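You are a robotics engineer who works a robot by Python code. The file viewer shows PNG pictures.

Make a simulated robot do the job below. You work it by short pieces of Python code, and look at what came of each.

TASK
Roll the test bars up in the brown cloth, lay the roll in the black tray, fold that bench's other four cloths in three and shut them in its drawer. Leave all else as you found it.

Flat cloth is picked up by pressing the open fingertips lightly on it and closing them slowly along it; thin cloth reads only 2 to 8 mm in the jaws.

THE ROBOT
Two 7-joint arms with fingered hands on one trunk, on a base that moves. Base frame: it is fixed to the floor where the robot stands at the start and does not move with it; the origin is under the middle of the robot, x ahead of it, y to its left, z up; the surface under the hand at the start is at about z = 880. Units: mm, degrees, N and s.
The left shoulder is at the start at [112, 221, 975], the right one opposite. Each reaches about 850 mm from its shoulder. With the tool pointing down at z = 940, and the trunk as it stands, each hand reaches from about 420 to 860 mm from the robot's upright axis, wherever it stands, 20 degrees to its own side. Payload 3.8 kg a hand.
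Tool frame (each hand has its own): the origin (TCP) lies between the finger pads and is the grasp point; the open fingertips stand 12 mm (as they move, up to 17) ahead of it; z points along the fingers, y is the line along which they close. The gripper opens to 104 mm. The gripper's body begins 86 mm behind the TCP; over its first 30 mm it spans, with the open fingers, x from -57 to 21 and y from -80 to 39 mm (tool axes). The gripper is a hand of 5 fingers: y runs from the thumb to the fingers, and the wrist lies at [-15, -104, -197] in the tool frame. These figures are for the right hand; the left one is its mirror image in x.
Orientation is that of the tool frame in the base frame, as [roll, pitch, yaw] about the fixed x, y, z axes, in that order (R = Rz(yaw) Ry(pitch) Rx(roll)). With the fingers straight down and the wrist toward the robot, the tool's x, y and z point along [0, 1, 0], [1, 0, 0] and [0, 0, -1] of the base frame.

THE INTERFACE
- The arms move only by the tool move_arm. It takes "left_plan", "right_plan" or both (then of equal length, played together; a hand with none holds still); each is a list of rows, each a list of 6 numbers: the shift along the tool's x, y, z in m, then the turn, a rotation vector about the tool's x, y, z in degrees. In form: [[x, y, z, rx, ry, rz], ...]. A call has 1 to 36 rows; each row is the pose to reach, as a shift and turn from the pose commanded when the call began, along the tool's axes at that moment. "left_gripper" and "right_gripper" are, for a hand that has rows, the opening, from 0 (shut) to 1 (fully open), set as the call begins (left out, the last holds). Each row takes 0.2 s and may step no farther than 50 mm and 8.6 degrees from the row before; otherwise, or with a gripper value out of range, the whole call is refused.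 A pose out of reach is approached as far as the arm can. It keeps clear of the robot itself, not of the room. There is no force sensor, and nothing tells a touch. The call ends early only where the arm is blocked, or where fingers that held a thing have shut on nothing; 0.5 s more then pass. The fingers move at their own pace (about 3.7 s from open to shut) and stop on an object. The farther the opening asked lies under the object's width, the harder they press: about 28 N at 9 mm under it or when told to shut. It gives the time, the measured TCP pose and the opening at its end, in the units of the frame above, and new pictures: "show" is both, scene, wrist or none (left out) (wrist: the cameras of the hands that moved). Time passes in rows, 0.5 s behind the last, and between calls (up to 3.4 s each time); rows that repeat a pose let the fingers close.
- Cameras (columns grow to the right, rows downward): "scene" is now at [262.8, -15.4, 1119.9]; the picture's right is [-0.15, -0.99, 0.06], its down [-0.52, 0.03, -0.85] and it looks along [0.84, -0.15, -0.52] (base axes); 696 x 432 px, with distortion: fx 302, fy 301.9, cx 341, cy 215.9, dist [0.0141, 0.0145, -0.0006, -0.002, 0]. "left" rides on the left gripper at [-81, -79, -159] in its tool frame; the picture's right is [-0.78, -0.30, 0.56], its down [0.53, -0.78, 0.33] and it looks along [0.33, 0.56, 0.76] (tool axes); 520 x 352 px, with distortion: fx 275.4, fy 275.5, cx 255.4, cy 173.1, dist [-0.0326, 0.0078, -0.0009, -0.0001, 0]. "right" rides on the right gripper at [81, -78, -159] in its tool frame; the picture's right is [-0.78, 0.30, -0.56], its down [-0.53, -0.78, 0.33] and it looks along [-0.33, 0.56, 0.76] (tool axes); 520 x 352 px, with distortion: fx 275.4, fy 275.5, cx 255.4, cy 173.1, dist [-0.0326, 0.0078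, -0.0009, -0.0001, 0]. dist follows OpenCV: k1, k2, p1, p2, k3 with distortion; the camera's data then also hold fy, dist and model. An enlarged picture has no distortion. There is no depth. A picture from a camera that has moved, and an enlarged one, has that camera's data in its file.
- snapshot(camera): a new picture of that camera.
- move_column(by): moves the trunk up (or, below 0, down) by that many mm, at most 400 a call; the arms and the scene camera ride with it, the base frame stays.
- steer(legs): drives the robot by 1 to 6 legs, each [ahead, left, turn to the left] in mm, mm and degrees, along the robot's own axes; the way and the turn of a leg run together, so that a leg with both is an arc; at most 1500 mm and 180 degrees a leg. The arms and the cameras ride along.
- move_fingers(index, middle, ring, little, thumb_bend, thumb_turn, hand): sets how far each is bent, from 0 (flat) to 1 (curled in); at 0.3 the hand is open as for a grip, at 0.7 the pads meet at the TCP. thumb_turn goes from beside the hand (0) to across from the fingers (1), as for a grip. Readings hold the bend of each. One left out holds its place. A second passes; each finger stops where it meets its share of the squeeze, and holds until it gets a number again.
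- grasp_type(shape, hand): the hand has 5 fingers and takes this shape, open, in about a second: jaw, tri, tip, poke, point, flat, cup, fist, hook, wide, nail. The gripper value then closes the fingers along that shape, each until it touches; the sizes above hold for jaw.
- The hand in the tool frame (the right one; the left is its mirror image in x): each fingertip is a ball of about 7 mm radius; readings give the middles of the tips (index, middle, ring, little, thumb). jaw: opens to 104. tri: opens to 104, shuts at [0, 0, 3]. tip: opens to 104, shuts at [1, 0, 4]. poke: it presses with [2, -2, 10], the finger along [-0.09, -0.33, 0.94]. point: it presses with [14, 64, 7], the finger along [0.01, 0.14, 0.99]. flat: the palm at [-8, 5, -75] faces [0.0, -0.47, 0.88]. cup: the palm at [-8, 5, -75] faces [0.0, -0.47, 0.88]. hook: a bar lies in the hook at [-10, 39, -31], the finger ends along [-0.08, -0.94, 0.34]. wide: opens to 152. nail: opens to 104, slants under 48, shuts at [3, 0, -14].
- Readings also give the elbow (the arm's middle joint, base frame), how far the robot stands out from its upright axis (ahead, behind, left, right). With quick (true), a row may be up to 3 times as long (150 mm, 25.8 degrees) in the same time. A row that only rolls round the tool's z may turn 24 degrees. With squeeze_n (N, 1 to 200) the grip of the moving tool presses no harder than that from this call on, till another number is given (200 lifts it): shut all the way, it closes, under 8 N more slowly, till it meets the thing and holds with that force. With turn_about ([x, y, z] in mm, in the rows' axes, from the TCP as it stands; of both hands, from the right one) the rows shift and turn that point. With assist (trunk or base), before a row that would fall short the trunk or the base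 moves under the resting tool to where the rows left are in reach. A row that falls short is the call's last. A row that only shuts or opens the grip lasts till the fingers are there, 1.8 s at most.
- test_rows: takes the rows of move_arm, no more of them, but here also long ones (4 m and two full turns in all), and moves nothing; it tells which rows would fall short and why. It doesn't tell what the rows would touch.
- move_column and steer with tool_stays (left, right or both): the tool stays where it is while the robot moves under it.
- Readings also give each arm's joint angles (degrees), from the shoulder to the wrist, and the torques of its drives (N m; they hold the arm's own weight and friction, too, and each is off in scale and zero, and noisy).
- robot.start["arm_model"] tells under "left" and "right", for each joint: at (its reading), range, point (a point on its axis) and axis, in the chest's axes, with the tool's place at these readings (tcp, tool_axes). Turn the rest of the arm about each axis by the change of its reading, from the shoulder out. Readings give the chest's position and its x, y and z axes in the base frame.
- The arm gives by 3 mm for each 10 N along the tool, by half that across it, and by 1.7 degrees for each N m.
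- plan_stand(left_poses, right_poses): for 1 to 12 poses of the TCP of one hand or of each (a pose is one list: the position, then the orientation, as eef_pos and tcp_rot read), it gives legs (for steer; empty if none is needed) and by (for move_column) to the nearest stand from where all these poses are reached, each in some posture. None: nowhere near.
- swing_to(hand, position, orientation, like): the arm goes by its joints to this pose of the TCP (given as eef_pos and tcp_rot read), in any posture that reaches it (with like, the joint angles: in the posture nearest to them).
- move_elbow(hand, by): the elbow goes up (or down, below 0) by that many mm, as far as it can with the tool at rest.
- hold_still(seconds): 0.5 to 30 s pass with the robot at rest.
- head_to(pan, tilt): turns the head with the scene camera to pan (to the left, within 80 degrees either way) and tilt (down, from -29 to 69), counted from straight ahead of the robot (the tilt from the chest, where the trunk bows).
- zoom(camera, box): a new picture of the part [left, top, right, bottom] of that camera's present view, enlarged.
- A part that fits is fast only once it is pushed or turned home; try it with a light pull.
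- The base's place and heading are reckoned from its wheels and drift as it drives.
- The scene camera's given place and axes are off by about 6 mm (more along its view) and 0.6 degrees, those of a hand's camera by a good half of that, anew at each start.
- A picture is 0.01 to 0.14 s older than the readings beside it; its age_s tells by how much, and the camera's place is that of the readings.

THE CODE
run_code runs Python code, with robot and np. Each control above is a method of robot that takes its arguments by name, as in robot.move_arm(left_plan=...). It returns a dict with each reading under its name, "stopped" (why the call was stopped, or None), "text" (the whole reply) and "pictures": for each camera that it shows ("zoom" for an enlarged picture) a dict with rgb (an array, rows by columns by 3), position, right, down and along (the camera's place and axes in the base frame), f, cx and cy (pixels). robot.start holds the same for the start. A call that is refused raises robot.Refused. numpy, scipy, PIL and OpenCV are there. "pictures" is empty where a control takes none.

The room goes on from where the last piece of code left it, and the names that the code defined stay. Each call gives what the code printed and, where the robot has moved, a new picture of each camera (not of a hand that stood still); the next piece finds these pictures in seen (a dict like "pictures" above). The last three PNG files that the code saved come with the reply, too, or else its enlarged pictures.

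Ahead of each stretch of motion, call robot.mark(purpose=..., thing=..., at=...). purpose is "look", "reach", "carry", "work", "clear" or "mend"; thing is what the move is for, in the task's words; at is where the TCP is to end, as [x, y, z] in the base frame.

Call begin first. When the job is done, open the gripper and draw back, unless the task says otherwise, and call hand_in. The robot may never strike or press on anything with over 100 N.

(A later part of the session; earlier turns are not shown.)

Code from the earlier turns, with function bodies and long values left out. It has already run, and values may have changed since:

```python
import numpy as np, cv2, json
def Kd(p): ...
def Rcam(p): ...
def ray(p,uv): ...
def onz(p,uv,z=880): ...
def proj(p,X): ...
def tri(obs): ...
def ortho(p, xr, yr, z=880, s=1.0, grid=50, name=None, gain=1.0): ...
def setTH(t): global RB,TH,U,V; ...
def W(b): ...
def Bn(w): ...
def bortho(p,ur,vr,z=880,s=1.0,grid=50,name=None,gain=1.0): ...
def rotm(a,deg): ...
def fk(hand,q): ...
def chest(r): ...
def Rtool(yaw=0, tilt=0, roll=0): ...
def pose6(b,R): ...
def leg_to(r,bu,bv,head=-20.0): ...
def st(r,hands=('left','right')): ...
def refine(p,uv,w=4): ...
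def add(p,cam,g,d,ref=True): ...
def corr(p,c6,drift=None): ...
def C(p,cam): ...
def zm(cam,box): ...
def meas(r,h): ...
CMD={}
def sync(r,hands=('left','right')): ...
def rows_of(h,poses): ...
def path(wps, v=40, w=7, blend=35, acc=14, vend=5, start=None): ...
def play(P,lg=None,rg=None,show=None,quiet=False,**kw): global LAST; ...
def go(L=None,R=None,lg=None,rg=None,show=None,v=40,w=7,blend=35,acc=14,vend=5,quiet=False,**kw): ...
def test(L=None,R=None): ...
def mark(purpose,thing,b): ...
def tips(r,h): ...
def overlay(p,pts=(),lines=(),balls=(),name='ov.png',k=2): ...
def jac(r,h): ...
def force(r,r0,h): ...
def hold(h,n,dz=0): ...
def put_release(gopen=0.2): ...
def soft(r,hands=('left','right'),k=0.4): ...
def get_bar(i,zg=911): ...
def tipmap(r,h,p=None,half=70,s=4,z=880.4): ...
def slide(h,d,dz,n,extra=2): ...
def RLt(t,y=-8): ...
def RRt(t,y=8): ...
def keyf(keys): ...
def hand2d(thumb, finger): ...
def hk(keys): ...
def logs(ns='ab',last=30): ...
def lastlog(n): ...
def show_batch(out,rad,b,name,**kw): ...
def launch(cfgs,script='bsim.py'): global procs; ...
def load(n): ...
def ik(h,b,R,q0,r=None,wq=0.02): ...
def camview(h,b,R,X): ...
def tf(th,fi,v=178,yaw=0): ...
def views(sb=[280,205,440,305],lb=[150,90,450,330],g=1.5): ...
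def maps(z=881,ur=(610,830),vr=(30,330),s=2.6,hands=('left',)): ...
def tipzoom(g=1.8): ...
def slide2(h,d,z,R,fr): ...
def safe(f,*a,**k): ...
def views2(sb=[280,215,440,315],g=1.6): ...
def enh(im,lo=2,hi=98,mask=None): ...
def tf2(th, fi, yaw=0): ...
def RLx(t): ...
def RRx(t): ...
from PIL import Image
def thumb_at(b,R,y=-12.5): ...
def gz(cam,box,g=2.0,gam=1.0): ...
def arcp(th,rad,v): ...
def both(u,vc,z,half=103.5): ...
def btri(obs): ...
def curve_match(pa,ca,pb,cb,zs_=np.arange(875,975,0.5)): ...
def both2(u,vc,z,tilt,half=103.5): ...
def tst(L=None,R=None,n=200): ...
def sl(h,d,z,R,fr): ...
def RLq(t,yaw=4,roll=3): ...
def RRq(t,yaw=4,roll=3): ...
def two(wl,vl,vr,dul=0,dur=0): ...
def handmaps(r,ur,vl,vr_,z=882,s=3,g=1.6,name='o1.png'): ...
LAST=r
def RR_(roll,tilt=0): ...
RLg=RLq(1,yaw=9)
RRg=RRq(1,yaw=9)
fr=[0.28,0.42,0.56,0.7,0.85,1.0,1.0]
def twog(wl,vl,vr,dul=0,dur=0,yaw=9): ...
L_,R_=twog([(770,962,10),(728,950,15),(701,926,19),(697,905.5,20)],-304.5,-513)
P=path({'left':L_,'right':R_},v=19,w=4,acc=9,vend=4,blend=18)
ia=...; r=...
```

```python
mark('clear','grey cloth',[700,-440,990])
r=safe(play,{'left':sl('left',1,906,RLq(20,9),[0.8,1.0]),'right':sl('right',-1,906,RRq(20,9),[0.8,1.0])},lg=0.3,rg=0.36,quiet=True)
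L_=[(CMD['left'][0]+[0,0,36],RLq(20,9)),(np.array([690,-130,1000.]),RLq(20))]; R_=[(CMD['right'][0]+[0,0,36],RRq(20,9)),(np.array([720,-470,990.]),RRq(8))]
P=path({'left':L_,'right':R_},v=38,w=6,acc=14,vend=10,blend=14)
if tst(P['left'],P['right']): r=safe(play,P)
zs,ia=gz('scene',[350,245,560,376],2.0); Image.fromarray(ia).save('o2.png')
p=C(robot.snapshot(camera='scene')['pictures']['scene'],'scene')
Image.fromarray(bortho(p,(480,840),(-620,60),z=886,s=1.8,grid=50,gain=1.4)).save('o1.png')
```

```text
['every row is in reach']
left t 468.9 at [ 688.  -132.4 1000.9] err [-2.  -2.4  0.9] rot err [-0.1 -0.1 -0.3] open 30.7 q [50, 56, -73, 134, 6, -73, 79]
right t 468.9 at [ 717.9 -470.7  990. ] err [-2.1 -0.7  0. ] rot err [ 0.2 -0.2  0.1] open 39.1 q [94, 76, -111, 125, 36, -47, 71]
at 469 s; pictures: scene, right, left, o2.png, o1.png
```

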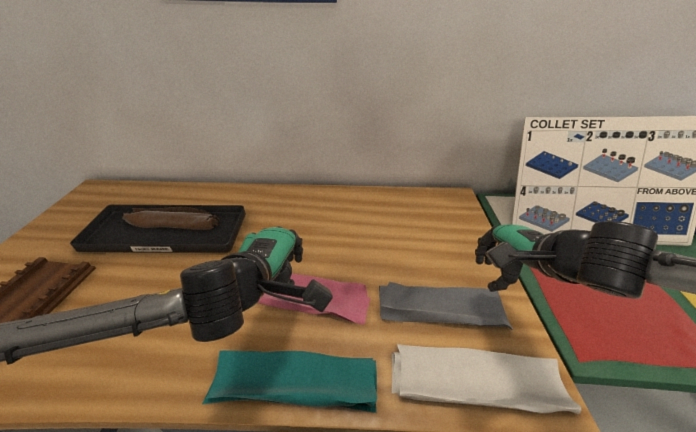

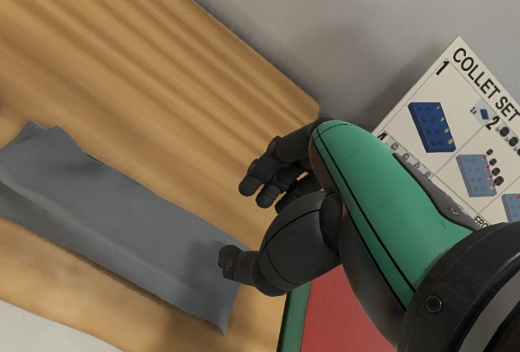

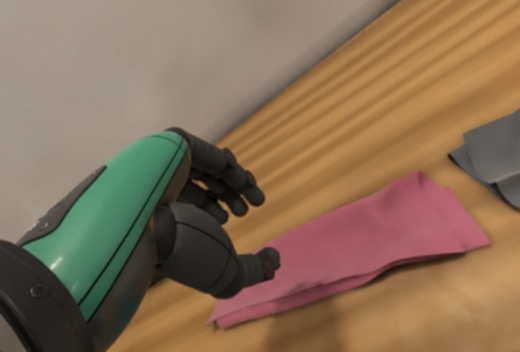

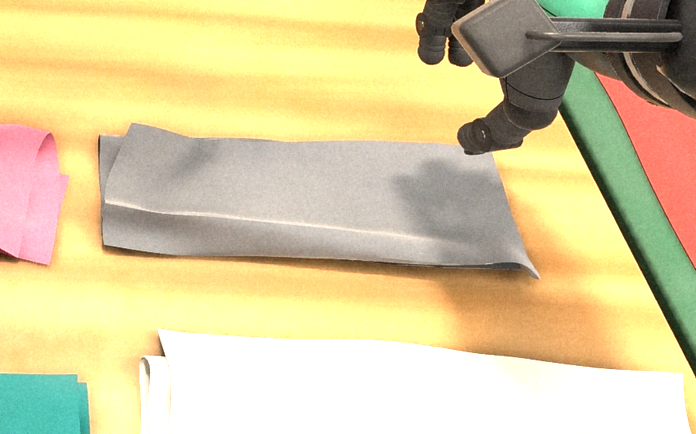

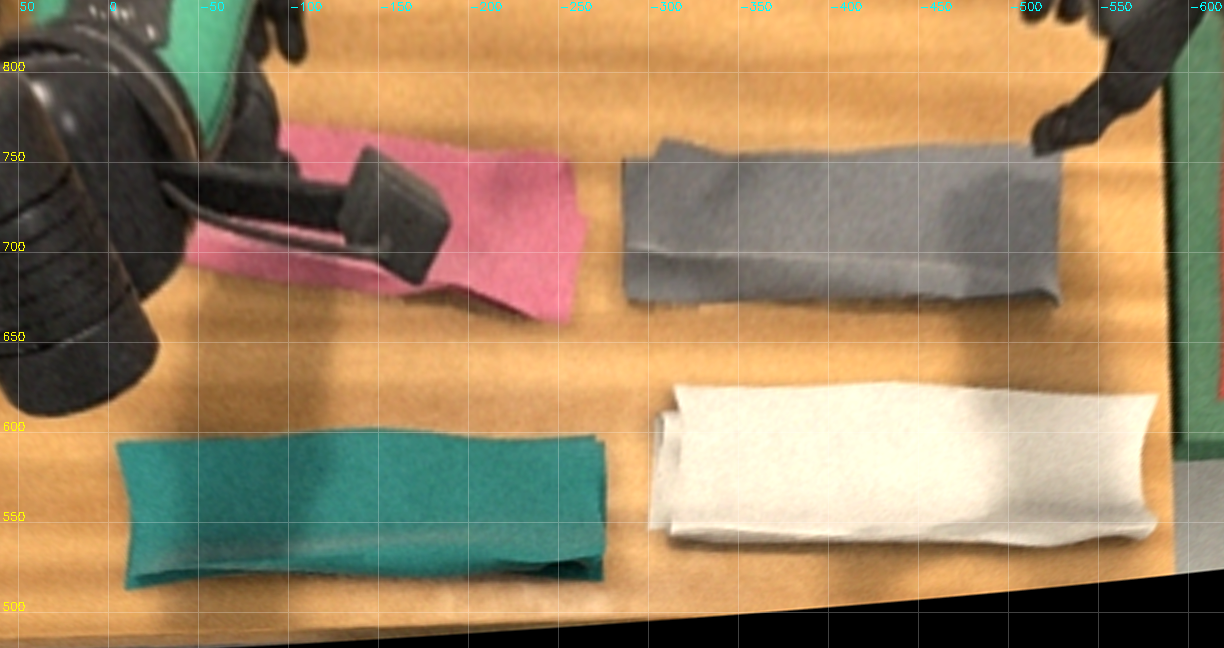

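```python
mark('reach','drawer',[445,-150,785])
r=robot.steer(legs=[leg_to(LAST,25,-272)]); LAST=r; print(r['stopped']); st(r); sync(r)
r=robot.head_to(pan=3,tilt=49); LAST=r
p=C(r['pictures']['scene'],'scene'); PD=p
Image.fromarray(np.clip(p['rgb']*1.5,0,255).astype(np.uint8)).resize((1392,864),Image.LANCZOS).save('o1.png')
```

```text
None
t 471.2 stop None base [  29.7 -275.9] -19.4 chest z 1272.7
left [ 466.9 -172.8 1000.4] y [ 0.94 -0.05  0.34] z [ 0.34 -0.07 -0.94] open 30.7 q [49.9, 55.9, -73.2, 134.3, 5.9, -72.7, 79.4] elb [ 188.  171. 1152.]
right [ 497.1 -511.7  990.1] y [0.99 0.07 0.14] z [ 0.14  0.07 -0.99] open 39.1 q [93.8, 75.7, -110.9, 125.3, 36.4, -46.9, 70.8] elb [ 149. -774. 1264.]
at 472 s; pictures: scene, right, left, o1.png
```

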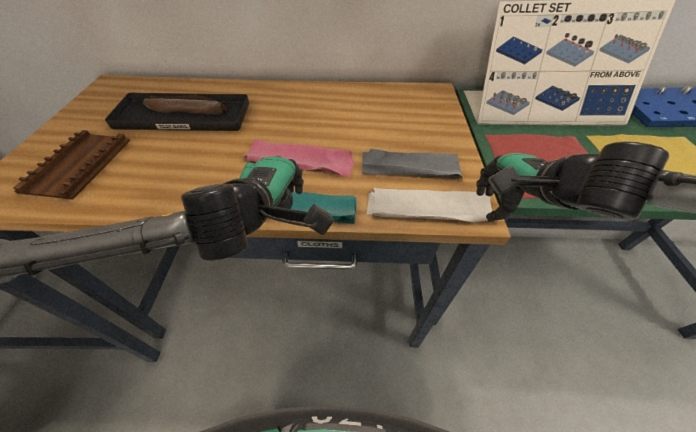

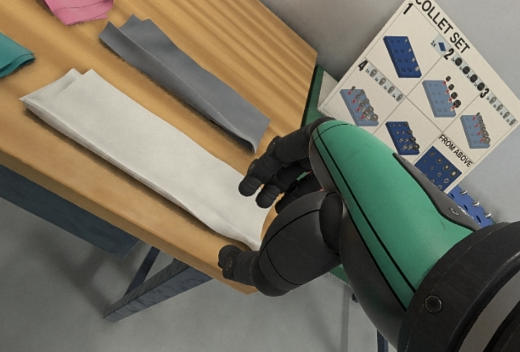

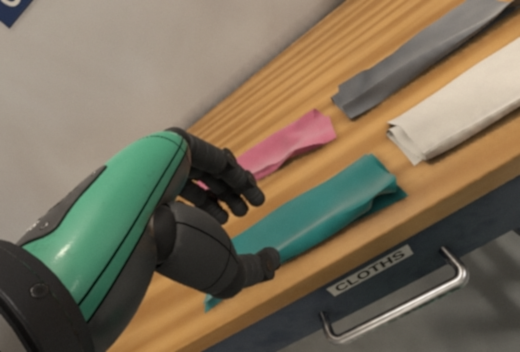

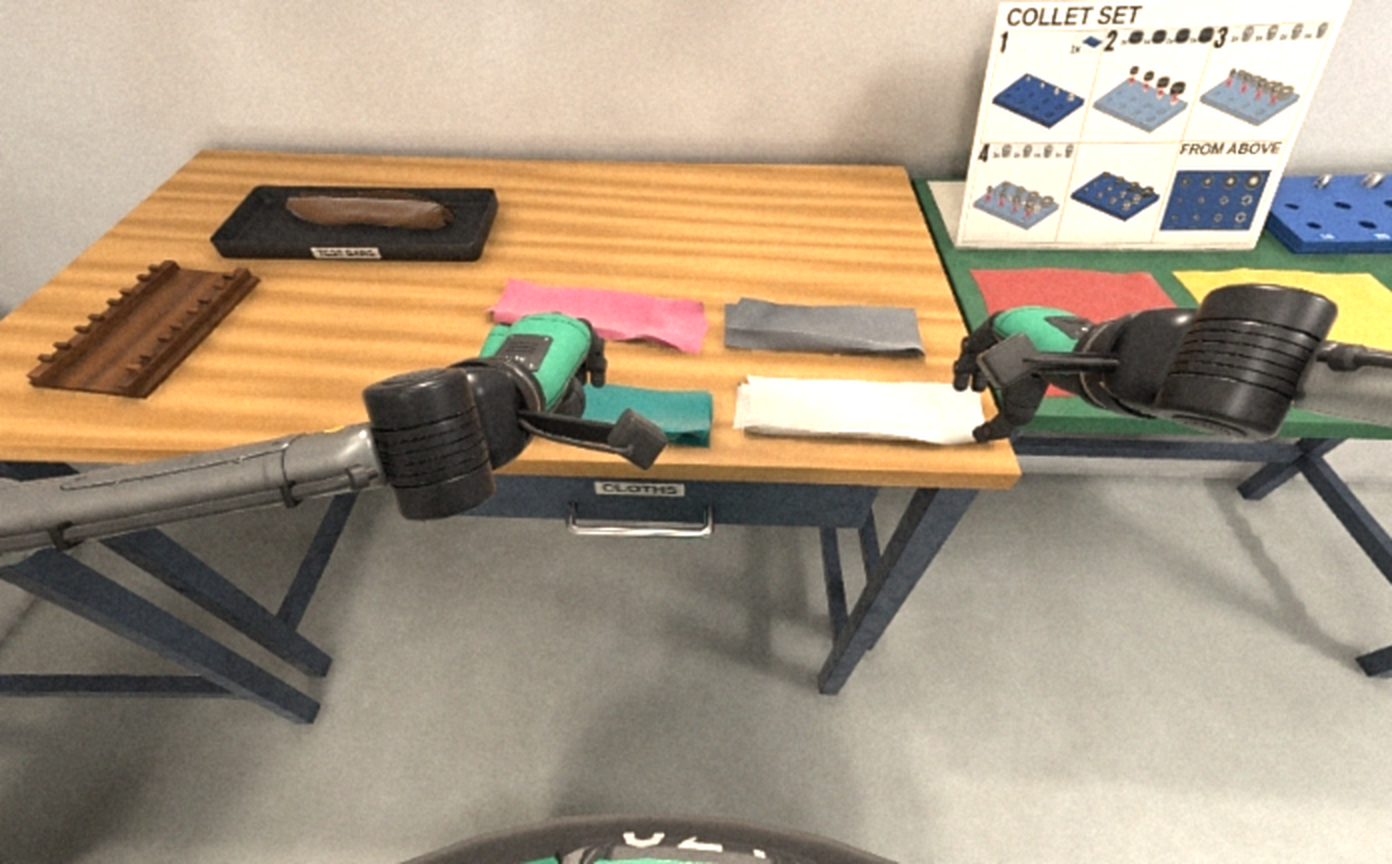

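```python
DS,ia=gz('scene',[270,222,370,284],2.0); Image.fromarray(ia).save('o1.png')
DL,il=gz('left',[295,215,497,352],1.8); Image.fromarray(il).resize((1040,706),Image.LANCZOS).save('o2.png')
DS2,ia=gz('scene',[380,215,520,302],2.4); DR2,ib=gz('right',[0,140,240,330],2.4); Image.fromarray(np.hstack([ia,np.pad(ib,((0,ia.shape[0]-ib.shape[0]),(0,0),(0,0)))])).save('o3.png')
```

```text
at 472 s; pictures: o1.png, o2.png, o3.png
```

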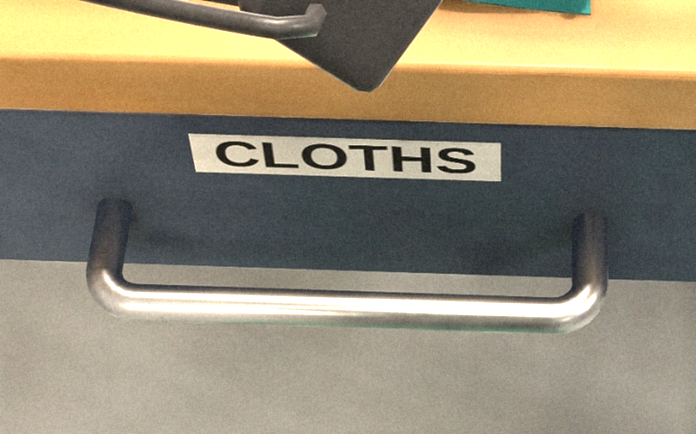

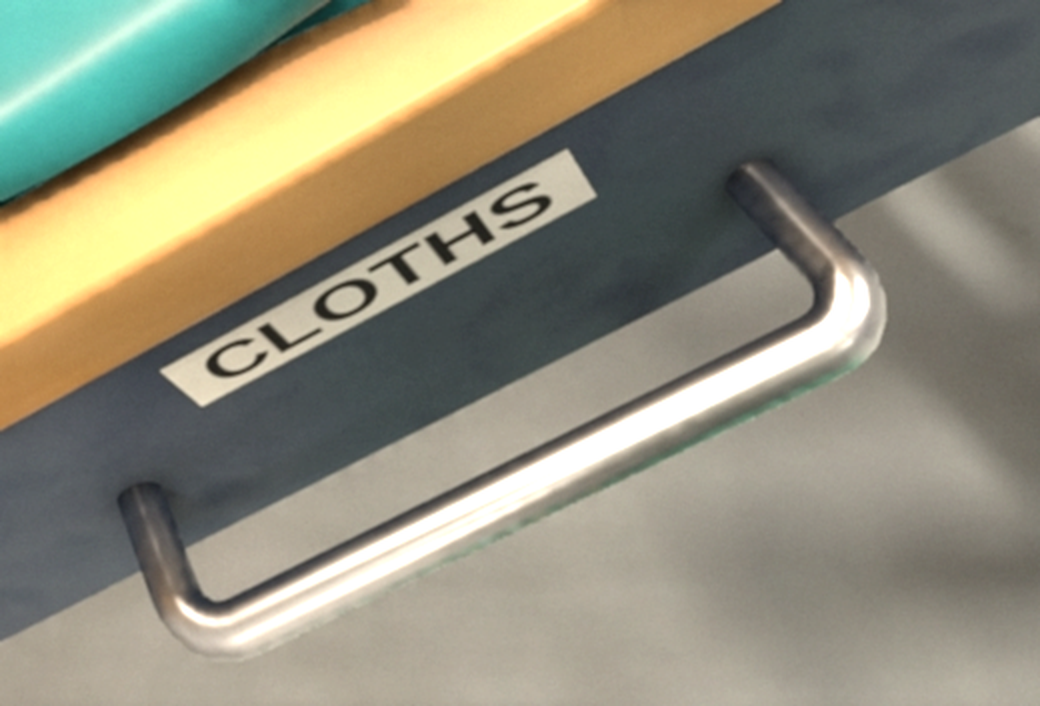

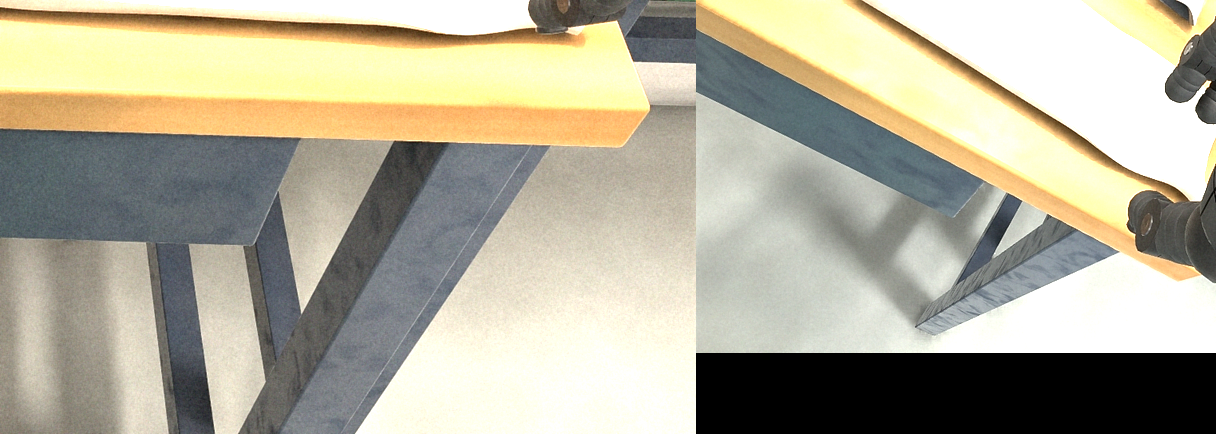

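```python
import inspect
print(type(DS), DS.keys() if isinstance(DS,dict) else len(DS))
print(DS['rgb'].shape, DL['rgb'].shape)
pts={'TL':((189,134),(160,369)),'TR':((500,143),(568,149)),'BR':((501,181),(597,194)),'BL':((196,171),(202,406)),'rootL':((115,208),(140,497)),'rootR':((589,221),(750,182))}
for k,(a,b) in pts.items():
    print(k,btri([(DS,a),(DL,(b[0]/2,b[1]/2))]))
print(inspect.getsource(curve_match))
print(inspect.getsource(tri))
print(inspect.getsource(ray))
```

```text
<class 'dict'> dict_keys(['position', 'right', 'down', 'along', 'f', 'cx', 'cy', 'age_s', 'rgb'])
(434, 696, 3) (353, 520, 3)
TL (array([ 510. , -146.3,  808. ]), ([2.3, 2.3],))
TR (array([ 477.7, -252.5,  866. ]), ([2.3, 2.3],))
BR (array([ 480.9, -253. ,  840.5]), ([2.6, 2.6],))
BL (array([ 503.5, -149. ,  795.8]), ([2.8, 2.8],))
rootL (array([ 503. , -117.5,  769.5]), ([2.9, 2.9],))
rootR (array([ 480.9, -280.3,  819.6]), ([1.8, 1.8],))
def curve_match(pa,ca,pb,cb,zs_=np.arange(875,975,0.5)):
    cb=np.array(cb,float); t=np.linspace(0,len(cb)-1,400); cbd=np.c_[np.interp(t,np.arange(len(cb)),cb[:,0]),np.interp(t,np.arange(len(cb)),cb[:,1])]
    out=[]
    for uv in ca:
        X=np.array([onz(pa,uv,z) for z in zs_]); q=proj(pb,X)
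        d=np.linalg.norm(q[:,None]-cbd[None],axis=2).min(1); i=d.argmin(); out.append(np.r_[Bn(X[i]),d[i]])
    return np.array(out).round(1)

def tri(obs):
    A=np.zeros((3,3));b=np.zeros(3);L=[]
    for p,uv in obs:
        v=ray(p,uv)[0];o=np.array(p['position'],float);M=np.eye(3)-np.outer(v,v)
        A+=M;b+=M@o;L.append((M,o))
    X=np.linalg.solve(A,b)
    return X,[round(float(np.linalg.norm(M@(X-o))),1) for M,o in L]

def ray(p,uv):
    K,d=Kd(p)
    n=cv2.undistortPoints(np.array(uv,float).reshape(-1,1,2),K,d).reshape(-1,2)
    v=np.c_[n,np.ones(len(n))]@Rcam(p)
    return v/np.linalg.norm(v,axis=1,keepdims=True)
at 472 s; pictures: none, as the robot has not moved
```

```python
for n in ['DS','DL','DS2','DR2']:
    p=globals()[n]; print(n,Bn(p['position']).round(1),Bn(p['along']).round(2),p['f'],p['cx'],p['cy'],p['rgb'].shape)
def g2(p,g=2.0,gam=0.8,s=2):
    im=np.clip(p['rgb'].astype(float)*g/255,0,1)**gam
    return cv2.resize((im*255).astype(np.uint8),None,fx=s,fy=s,interpolation=cv2.INTER_CUBIC)
Image.fromarray(g2(DS)).save('a1.png'); Image.fromarray(g2(DL)).save('a2.png')
s=robot.snapshot(camera='scene')['pictures']['scene']
Image.fromarray(g2(s,1.2,0.9)).save('a3.png')
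```

```text
DS [ 119.8 -275.6 1390.8] [ 0.63  0.05 -0.77] 2104.7 493.5 -41.7 (434, 696, 3)
DL [ 332.5 -238.2 1128.8] [ 0.8   0.25 -0.54] 681.3 -97.3 -103.9 (353, 520, 3)
DS2 [ 119.8 -275.6 1390.8] [ 0.63  0.05 -0.77] 1507.4 -194.9 4.3 (434, 696, 3)
DR2 [ 392.7 -448.4 1140.4] [ 0.67 -0.25 -0.69] 497.3 499.0 60.6 (353, 520, 3)
at 472 s; pictures: a1.png, a2.png, a3.png
```

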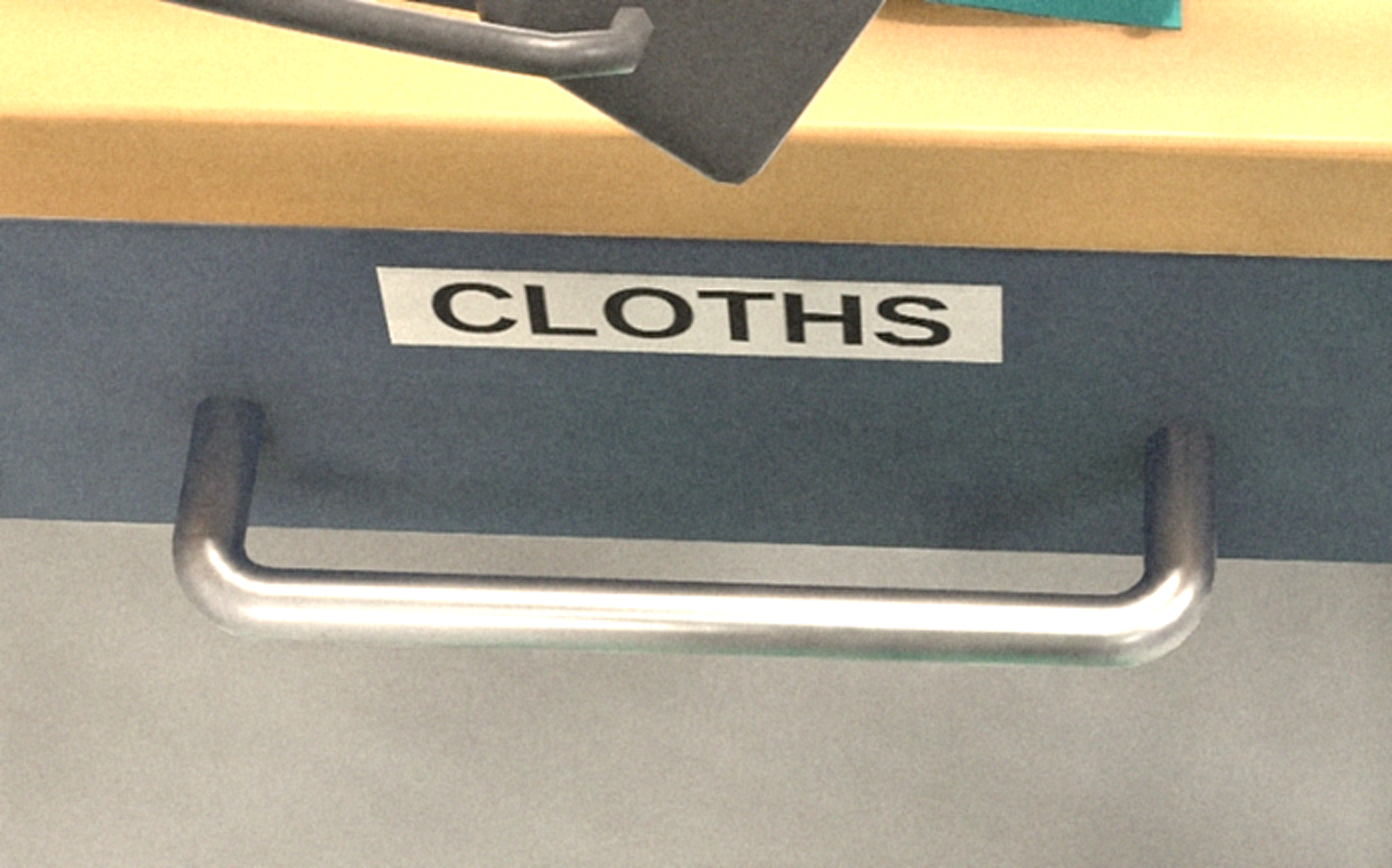

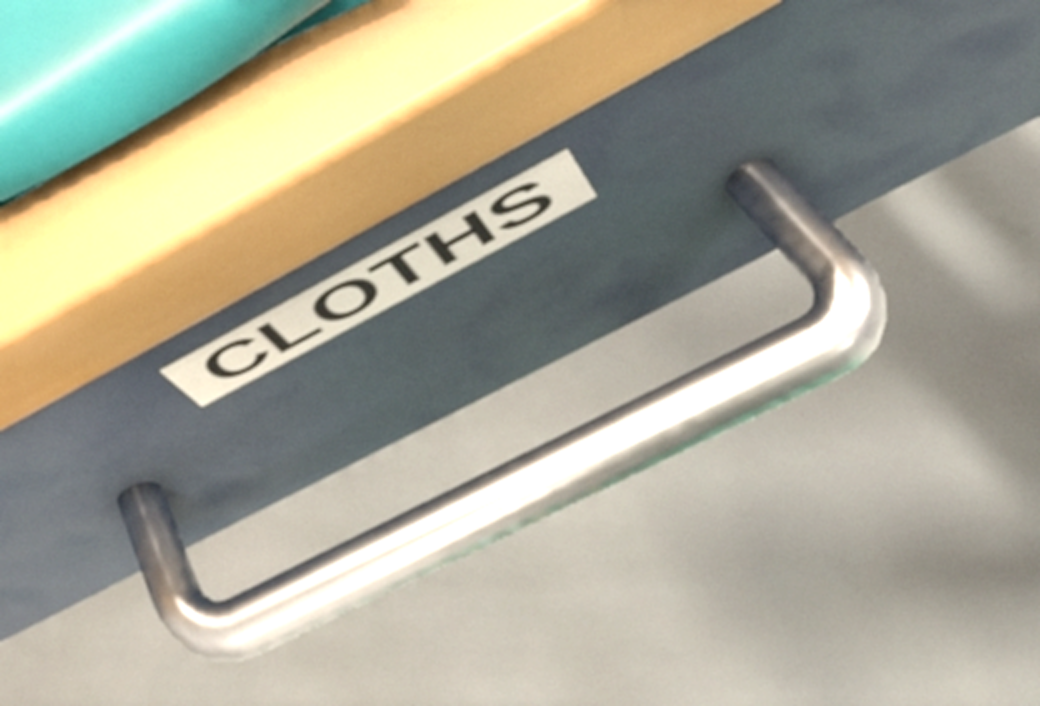

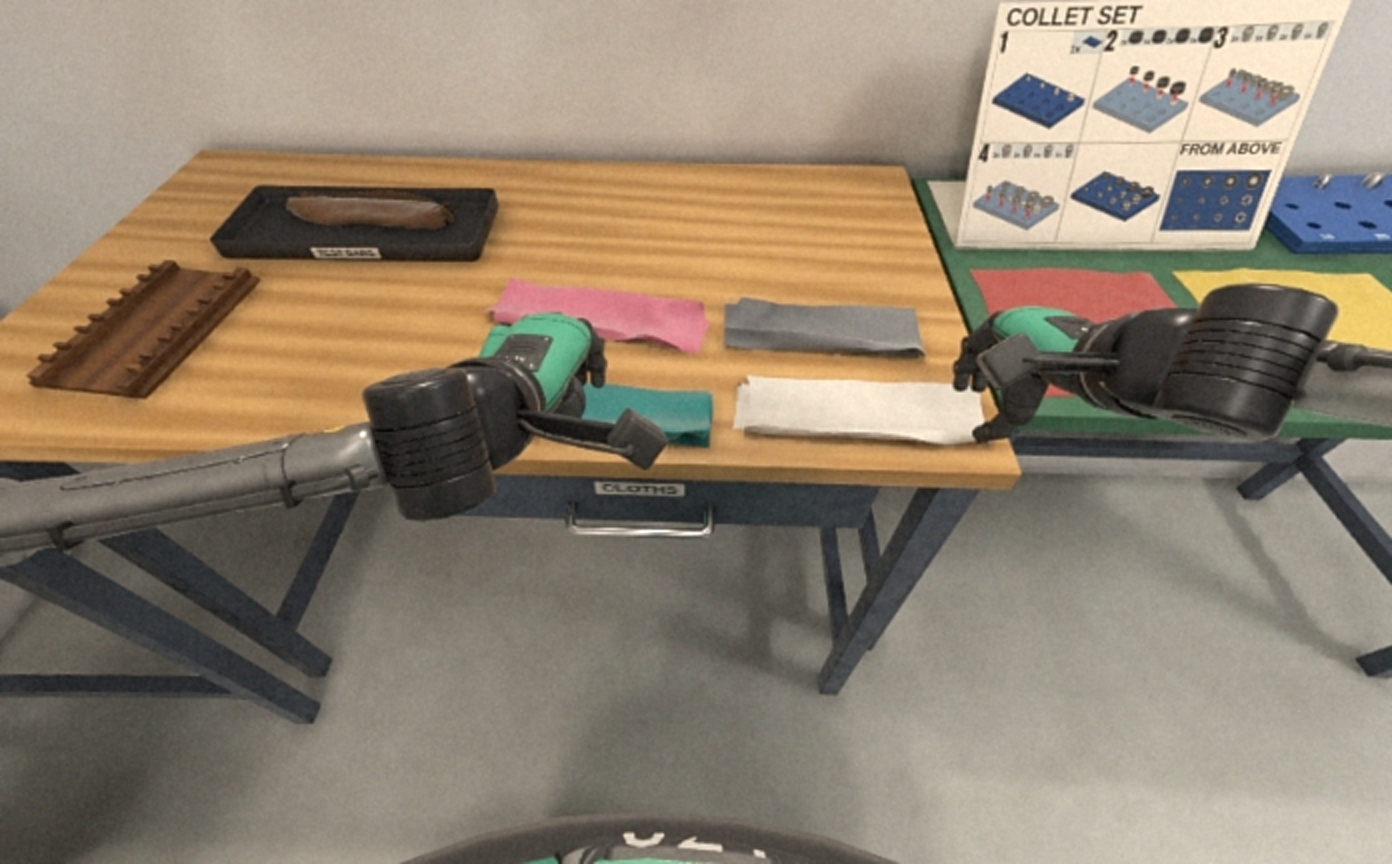

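```python
def onu(p,uv,u):
    v=Bn(ray(p,uv)[0]); o=Bn(p['position']); return (o+v*(u-o[0])/v[0]).round(1)
for u in (490,500,510):
    print('u',u)
    for k,(a,b) in pts.items():
        print('  ',k,onu(DS,a,u),onu(DL,(b[0]/2,b[1]/2),u))
# bench edge in DS: top edge & bottom edge
for nm,uv in dict(top1=(50,58),top2=(650,74),bot1=(50,110),bot2=(650,128)).items(): print(nm,Bn(onz(DS,uv,880)).round(1),onu(DS,uv,490))
s0=C(robot.start['pictures']['scene'],'scene') if 'pictures' in robot.start else None
print(robot.start.keys())
pr=C(robot.snapshot(camera='right')['pictures']['right'],'right')
print(proj(pr,[W([445,-260,785]),W([495,-260,785])]))
print(proj(s0,[W([445,-260,785]),W([445,-105,785])]))
Image.fromarray(g2(pr,1.5)).save('a1.png'); Image.fromarray(g2(s0,1.3)).save('a2.png')
```

```text
u 490
   TL [ 490.  -151.4  840.1] [ 490. -158.  842.]
   TR [ 490. -250.  845.] [ 490.  -255.3  847.5]
   BR [ 490.  -250.4  823.4] [ 490.  -255.8  827. ]
   BL [ 490.  -151.3  818.9] [ 490.  -158.   819.8]
   rootL [ 490.  -121.1  793.5] [ 490.  -128.1  793.6]
   rootR [ 490.  -279.2  802.6] [ 490.  -283.8  803.8]
u 500
   TL [ 500.  -148.1  825.2] [ 500.  -152.9  823.8]
   TR [ 500.  -249.4  830.2] [ 500.  -256.4  829.7]
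   BR [ 500.  -249.7  808.1] [ 500.  -256.9  807.8]
   BL [ 500.  -147.9  803.5] [ 500.  -152.9  800.2]
   rootL [ 500.  -116.9  777.4] [ 500.  -121.2  772.3]
   rootR [ 500.  -279.3  786.8] [ 500.  -286.7  783.2]
u 510
   TL [ 510.  -144.7  810.3] [ 510.  -147.8  805.6]
   TR [ 510.  -248.7  815.5] [ 510.  -257.5  811.8]
   BR [ 510.  -249.   792.8] [ 510.  -258.   788.7]
   BL [ 510.  -144.5  788. ] [ 510.  -147.8  780.5]
   rootL [ 510.  -112.7  761.2] [ 510.  -114.2  751.1]
   rootR [ 510.  -279.4  770.9] [ 510.  -289.6  762.5]
top1 [ 487.8 -114.1  880. ] [ 490.  -113.1  876.9]
top2 [ 494.2 -294.8  880. ] [ 490.  -294.6  885.7]
bot1 [ 468.9 -118.   880. ] [ 490.  -108.4  849.1]
bot2 [ 474.5 -295.3  880. ] [ 490.  -296.2  857.7]
dict_keys(['stopped', 'text', 't', 'left_eef_pos', 'left_tcp_rot', 'left_opening', 'left_shape', 'left_bend', 'left_fingertips', 'left_joint angles', 'left_joint torques', 'left_elbow', 'right_eef_pos', 'right_tcp_rot', 'right_opening', 'right_shape', 'right_bend', 'right_fingertips', 'right_joint angles', 'right_joint torques', 'right_elbow', 'trunk travel left (down, up)', 'robot x, y, heading', 'stands out', 'chest position', 'chest axes', 'head pan, tilt', 'pictures', 'arm_model'])
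[[-121.0853516   197.84225503]
 [ -61.26619497  160.6511233 ]]
[[742.41430888 492.95308085]
 [535.43961617 430.11551863]]
at 472 s; pictures: a1.png, a2.png
```

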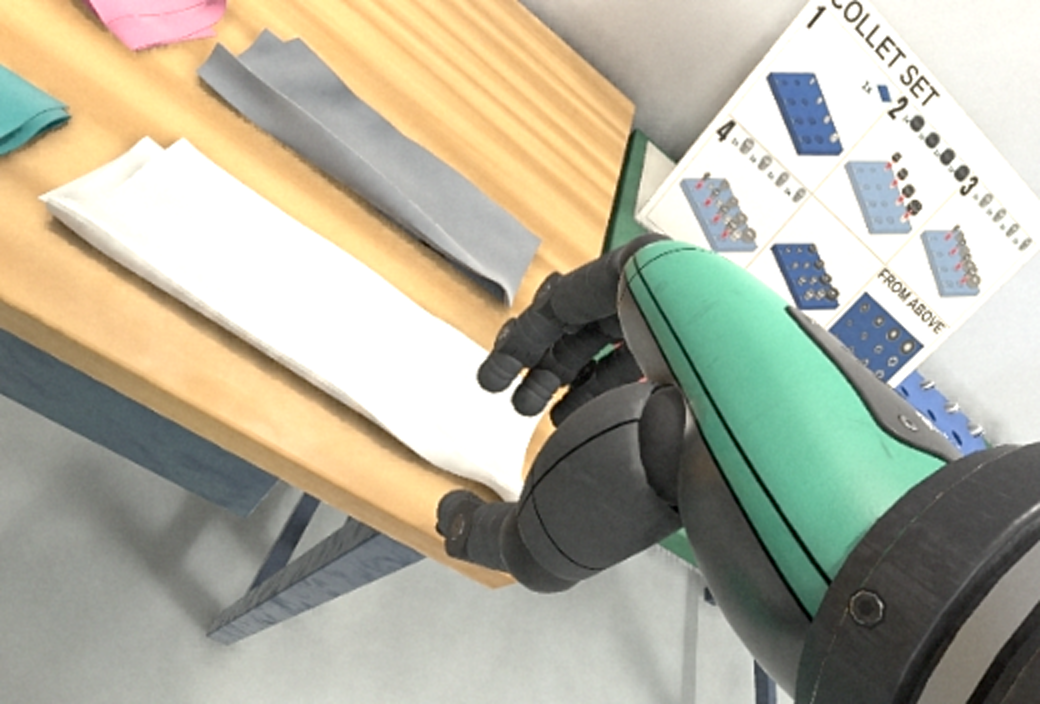

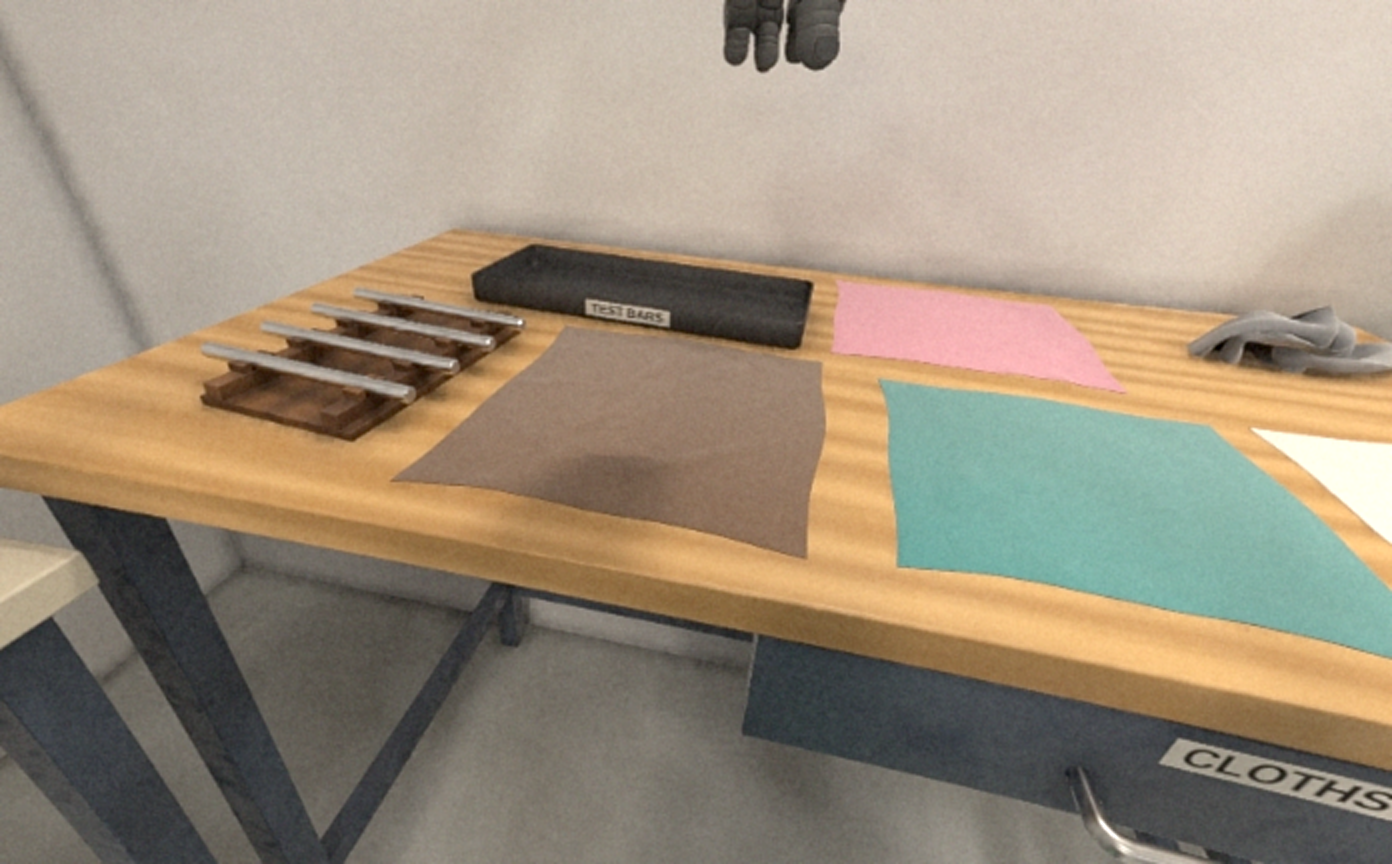

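```python
for k,uv in dict(TL=(1173,738),BL=(1158,762),rootL=(1075,772)).items():
    print(k,btri([(DS,pts[k][0]),(s0,(uv[0]/2,uv[1]/2))]),btri([(DL,np.array(pts[k][1])/2),(s0,(uv[0]/2,uv[1]/2))]))
print('drawer BR',btri([(DS2,(252,245)),(DR2,(256,216))]))
sc=C(robot.snapshot(camera='scene')['pictures']['scene'],'scene')
b=bortho(sc,(400,850),(-650,450),z=880,s=1.3,grid=50,gain=1.3); Image.fromarray(b).save('a1.png')
b=bortho(s0,(400,850),(-650,450),z=880,s=1.3,grid=50,gain=1.3); Image.fromarray(b).save('a2.png')
```

```text
TL (array([ 492.8, -150.3,  833.7]), ([1.3, 1.3],)) (array([ 496.8, -154.4,  828.2]), ([0.7, 0.7],))
BL (array([ 491.3, -150.7,  814.8]), ([1.2, 1.2],)) (array([ 495.4, -155.2,  808.4]), ([0.4, 0.4],))
rootL (array([ 491.4, -120.3,  789.9]), ([0.7, 0.7],)) (array([ 495.5, -124.4,  782.6]), ([0.3, 0.3],))
drawer BR (array([ 509. , -464.9,  745.3]), ([0.5, 0.5],))
at 472 s; pictures: a1.png, a2.png
```

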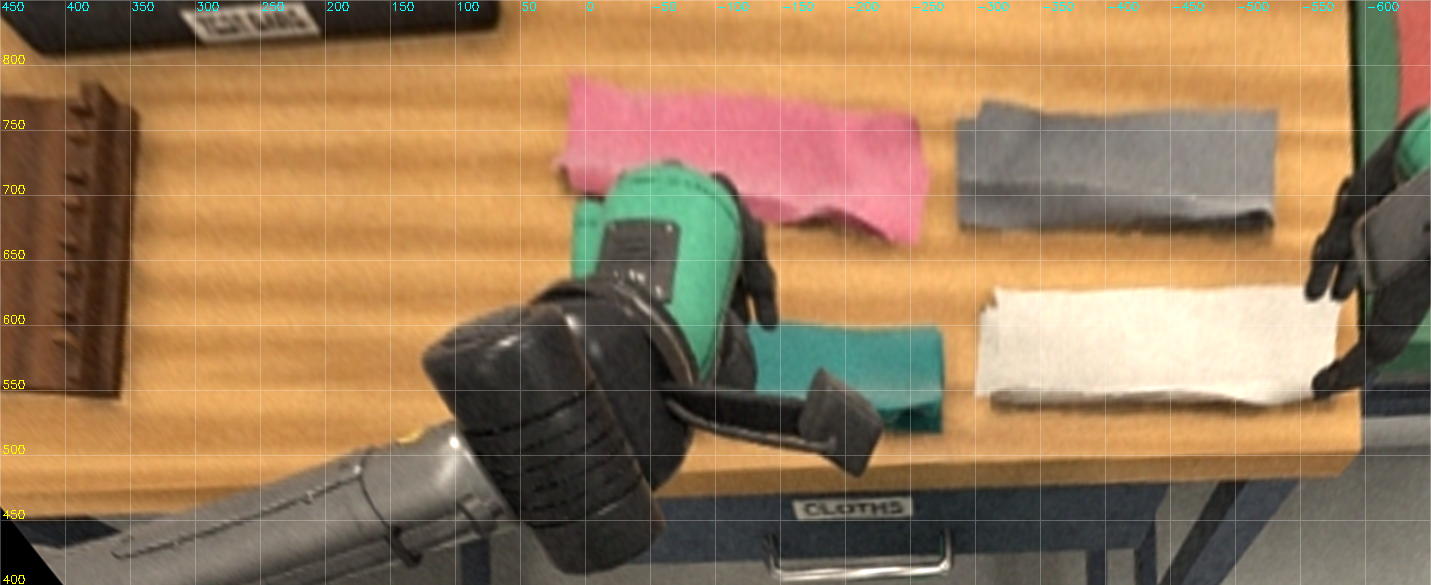

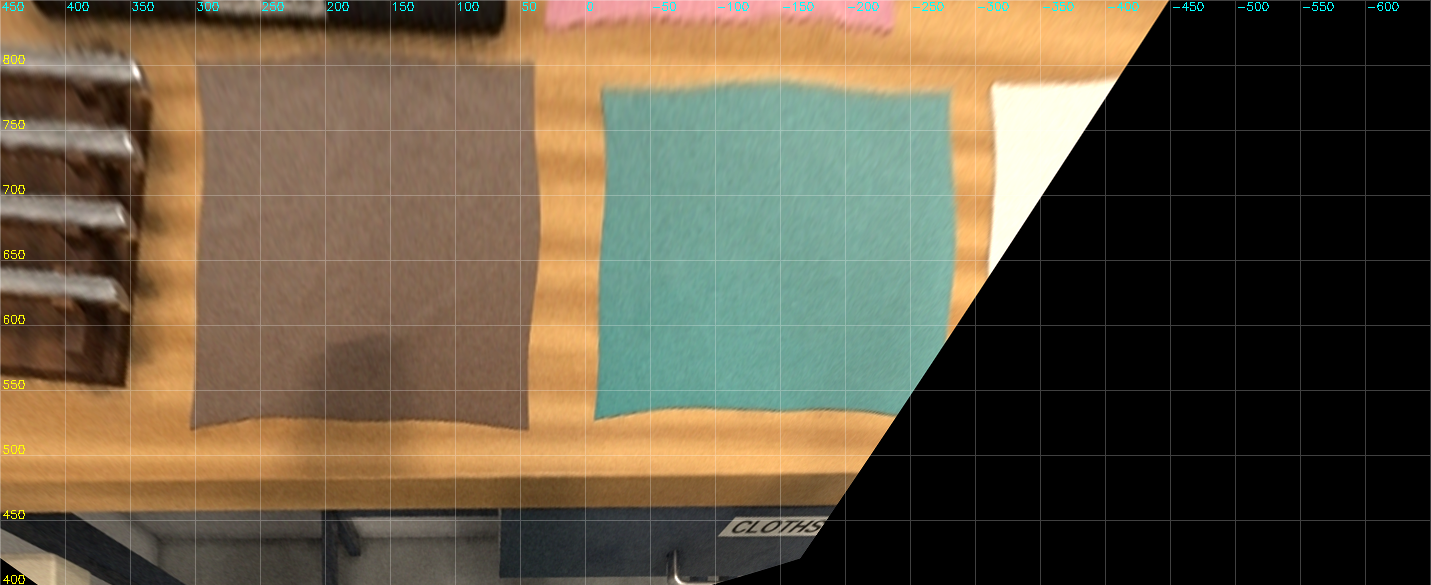

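```python
for z in (780,785,790):
    print(z,[Bn(onz(DS,uv,z)).round(1) for uv in [(140,303),(555,316)]],[Bn(onz(DL,np.array(uv)/2,z)).round(1) for uv in [(250,625),(825,345)]])
# bar diameter
d=np.linalg.norm(Bn(DS['position'])-np.array([450,-200,785])); print(d,(650-582)/2/DS['f']*d)
print(LAST['stands out'],LAST['trunk travel left (down, up)'],LAST['chest position'],LAST['chest axes'])
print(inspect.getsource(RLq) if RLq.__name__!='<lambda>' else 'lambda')
print(np.array(LAST['left_fingertips']))
```

```text
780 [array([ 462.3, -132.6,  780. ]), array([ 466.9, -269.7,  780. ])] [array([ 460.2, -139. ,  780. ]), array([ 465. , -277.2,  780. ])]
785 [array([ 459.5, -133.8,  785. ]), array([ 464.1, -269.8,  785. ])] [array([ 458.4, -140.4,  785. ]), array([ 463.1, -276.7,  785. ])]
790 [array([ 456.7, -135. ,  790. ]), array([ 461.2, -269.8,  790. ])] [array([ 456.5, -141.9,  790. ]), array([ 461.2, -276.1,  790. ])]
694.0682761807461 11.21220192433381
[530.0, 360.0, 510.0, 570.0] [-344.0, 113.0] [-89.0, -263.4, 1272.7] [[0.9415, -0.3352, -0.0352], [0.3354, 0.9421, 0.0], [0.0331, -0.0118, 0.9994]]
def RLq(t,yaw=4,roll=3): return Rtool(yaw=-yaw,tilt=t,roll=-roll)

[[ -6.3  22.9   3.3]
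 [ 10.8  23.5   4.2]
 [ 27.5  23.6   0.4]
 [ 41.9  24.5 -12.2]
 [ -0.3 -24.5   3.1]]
at 472 s; pictures: none, as the robot has not moved
```

```python
am=robot.start['arm_model']
print([j['range'] for j in am['left']['joints']] if isinstance(am['left'],dict) and 'joints' in am['left'] else am['left'])
for uv in [(330,408),(280,412),(400,412)]:
    print(uv,[Bn(onz(sc,uv,z)).round() for z in (850,785,740)])
nrm=np.array([1,0.031,0]); 
def barpt(v,D=0): return np.array([459-0.031*(v+137),v,785.])-nrm*D
for (v0,t0,r0,t1,r1,yw) in [(-170,45,-15,15,-15,0),(-170,45,-25,20,-25,0),(-170,45,-30,20,-30,-10),(-170,45,0,0,0,0),(-170,45,-20,0,-20,0)]:
    g=barpt(v0); R0=Rtool(1.8+yw,t0,r0)
    P=path({'left':[(g-R0[:,2]*70,R0),(g,R0),(barpt(v0,80),Rtool(1.8+yw,t1+10,r1)),(barpt(v0,230),Rtool(1.8+yw,t1,r1))]},blend=1)
    print((v0,t0,r0,t1,r1,yw),len(P['left'])); ok=tst(P['left'],None,400)
    if not ok: print([ (i+1,p[0].round().tolist()) for i,p in enumerate(P['left'])][-9:])
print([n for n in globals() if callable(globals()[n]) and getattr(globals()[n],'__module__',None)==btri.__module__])
```

```text
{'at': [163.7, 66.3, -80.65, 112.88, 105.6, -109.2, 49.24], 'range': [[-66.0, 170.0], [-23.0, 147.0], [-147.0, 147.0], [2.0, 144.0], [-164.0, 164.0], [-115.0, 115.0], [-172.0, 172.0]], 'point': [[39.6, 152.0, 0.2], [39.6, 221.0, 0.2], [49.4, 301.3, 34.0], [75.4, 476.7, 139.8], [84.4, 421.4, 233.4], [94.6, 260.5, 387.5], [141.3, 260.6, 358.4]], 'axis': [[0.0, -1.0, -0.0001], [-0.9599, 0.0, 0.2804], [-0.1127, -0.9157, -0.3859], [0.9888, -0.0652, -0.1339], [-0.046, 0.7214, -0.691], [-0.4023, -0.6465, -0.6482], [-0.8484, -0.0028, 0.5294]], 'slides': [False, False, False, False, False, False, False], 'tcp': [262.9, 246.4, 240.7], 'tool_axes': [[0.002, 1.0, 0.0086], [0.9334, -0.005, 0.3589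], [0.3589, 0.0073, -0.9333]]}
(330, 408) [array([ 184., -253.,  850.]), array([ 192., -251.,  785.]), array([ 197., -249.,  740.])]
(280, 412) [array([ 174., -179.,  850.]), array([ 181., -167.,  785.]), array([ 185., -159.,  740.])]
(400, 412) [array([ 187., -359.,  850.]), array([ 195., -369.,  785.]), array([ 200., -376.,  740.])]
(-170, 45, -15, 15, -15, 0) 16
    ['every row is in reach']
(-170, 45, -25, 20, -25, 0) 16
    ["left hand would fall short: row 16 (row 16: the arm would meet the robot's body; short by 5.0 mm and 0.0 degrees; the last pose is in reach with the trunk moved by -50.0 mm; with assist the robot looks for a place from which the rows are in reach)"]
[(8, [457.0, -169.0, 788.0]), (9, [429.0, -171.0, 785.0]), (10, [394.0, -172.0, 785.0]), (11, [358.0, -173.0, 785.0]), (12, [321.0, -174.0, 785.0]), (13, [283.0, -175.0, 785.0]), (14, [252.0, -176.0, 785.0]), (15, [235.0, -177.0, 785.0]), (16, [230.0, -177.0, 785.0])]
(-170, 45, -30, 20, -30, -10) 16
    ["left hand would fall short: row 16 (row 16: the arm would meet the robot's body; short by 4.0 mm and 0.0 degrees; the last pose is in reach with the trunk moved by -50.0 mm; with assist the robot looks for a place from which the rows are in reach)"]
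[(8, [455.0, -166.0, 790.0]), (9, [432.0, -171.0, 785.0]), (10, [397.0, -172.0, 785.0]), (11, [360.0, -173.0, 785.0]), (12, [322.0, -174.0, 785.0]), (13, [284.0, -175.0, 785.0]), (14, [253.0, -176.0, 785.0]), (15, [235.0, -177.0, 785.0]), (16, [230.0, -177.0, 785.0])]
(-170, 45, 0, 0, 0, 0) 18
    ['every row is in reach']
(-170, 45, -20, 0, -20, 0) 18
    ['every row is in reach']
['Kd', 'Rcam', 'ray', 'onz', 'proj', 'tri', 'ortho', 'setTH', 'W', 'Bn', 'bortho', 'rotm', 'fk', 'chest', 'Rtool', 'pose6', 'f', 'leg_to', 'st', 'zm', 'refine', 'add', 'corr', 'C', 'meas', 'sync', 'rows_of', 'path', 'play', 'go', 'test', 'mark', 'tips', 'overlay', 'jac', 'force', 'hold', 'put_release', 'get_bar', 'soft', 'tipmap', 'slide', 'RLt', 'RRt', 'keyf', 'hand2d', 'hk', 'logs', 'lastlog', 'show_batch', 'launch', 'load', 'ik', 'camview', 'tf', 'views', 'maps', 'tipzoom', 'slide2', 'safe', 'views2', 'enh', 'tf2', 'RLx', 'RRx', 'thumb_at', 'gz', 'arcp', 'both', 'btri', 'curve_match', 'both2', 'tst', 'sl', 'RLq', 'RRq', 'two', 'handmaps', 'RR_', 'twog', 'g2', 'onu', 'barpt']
at 472 s; pictures: scene
```

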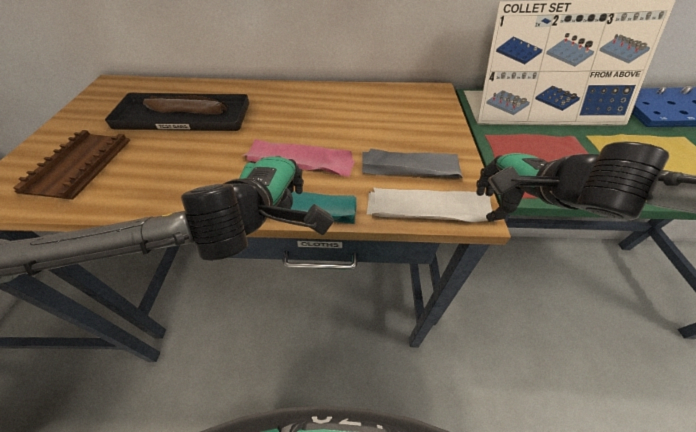

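```python
pl=robot.snapshot(camera='left')['pictures']['left']; pl=C(pl,'left')
a,im=gz('left',[170,60,400,290],2.5,0.8)
p,R=meas(LAST,'left')
# grid in the index finger's plane (tool x=-6)
im=cv2.resize(im,None,fx=2,fy=2,interpolation=cv2.INTER_CUBIC)
for y in range(-60,81,10):
    q=proj(a,[W(p+R@np.array([-6,y,z])) for z in (-100,10)])*2
    cv2.line(im,tuple(int(t) for t in q[0]),tuple(int(t) for t in q[1]),(255,255,0) if y%50==0 else (0,160,255),1); cv2.putText(im,str(y),tuple(int(t) for t in q[1]),0,0.4,(255,0,0),1)
for z in range(-100,11,10):
    q=proj(a,[W(p+R@np.array([-6,y,z])) for y in (-60,80)])*2
    cv2.line(im,tuple(int(t) for t in q[0]),tuple(int(t) for t in q[1]),(255,255,0) if z%50==0 else (0,160,255),1); cv2.putText(im,str(z),tuple(int(t) for t in q[1]),0,0.4,(255,0,0),1)
Image.fromarray(im).save('a1.png')
```

```text
at 472 s; pictures: a1.png
```

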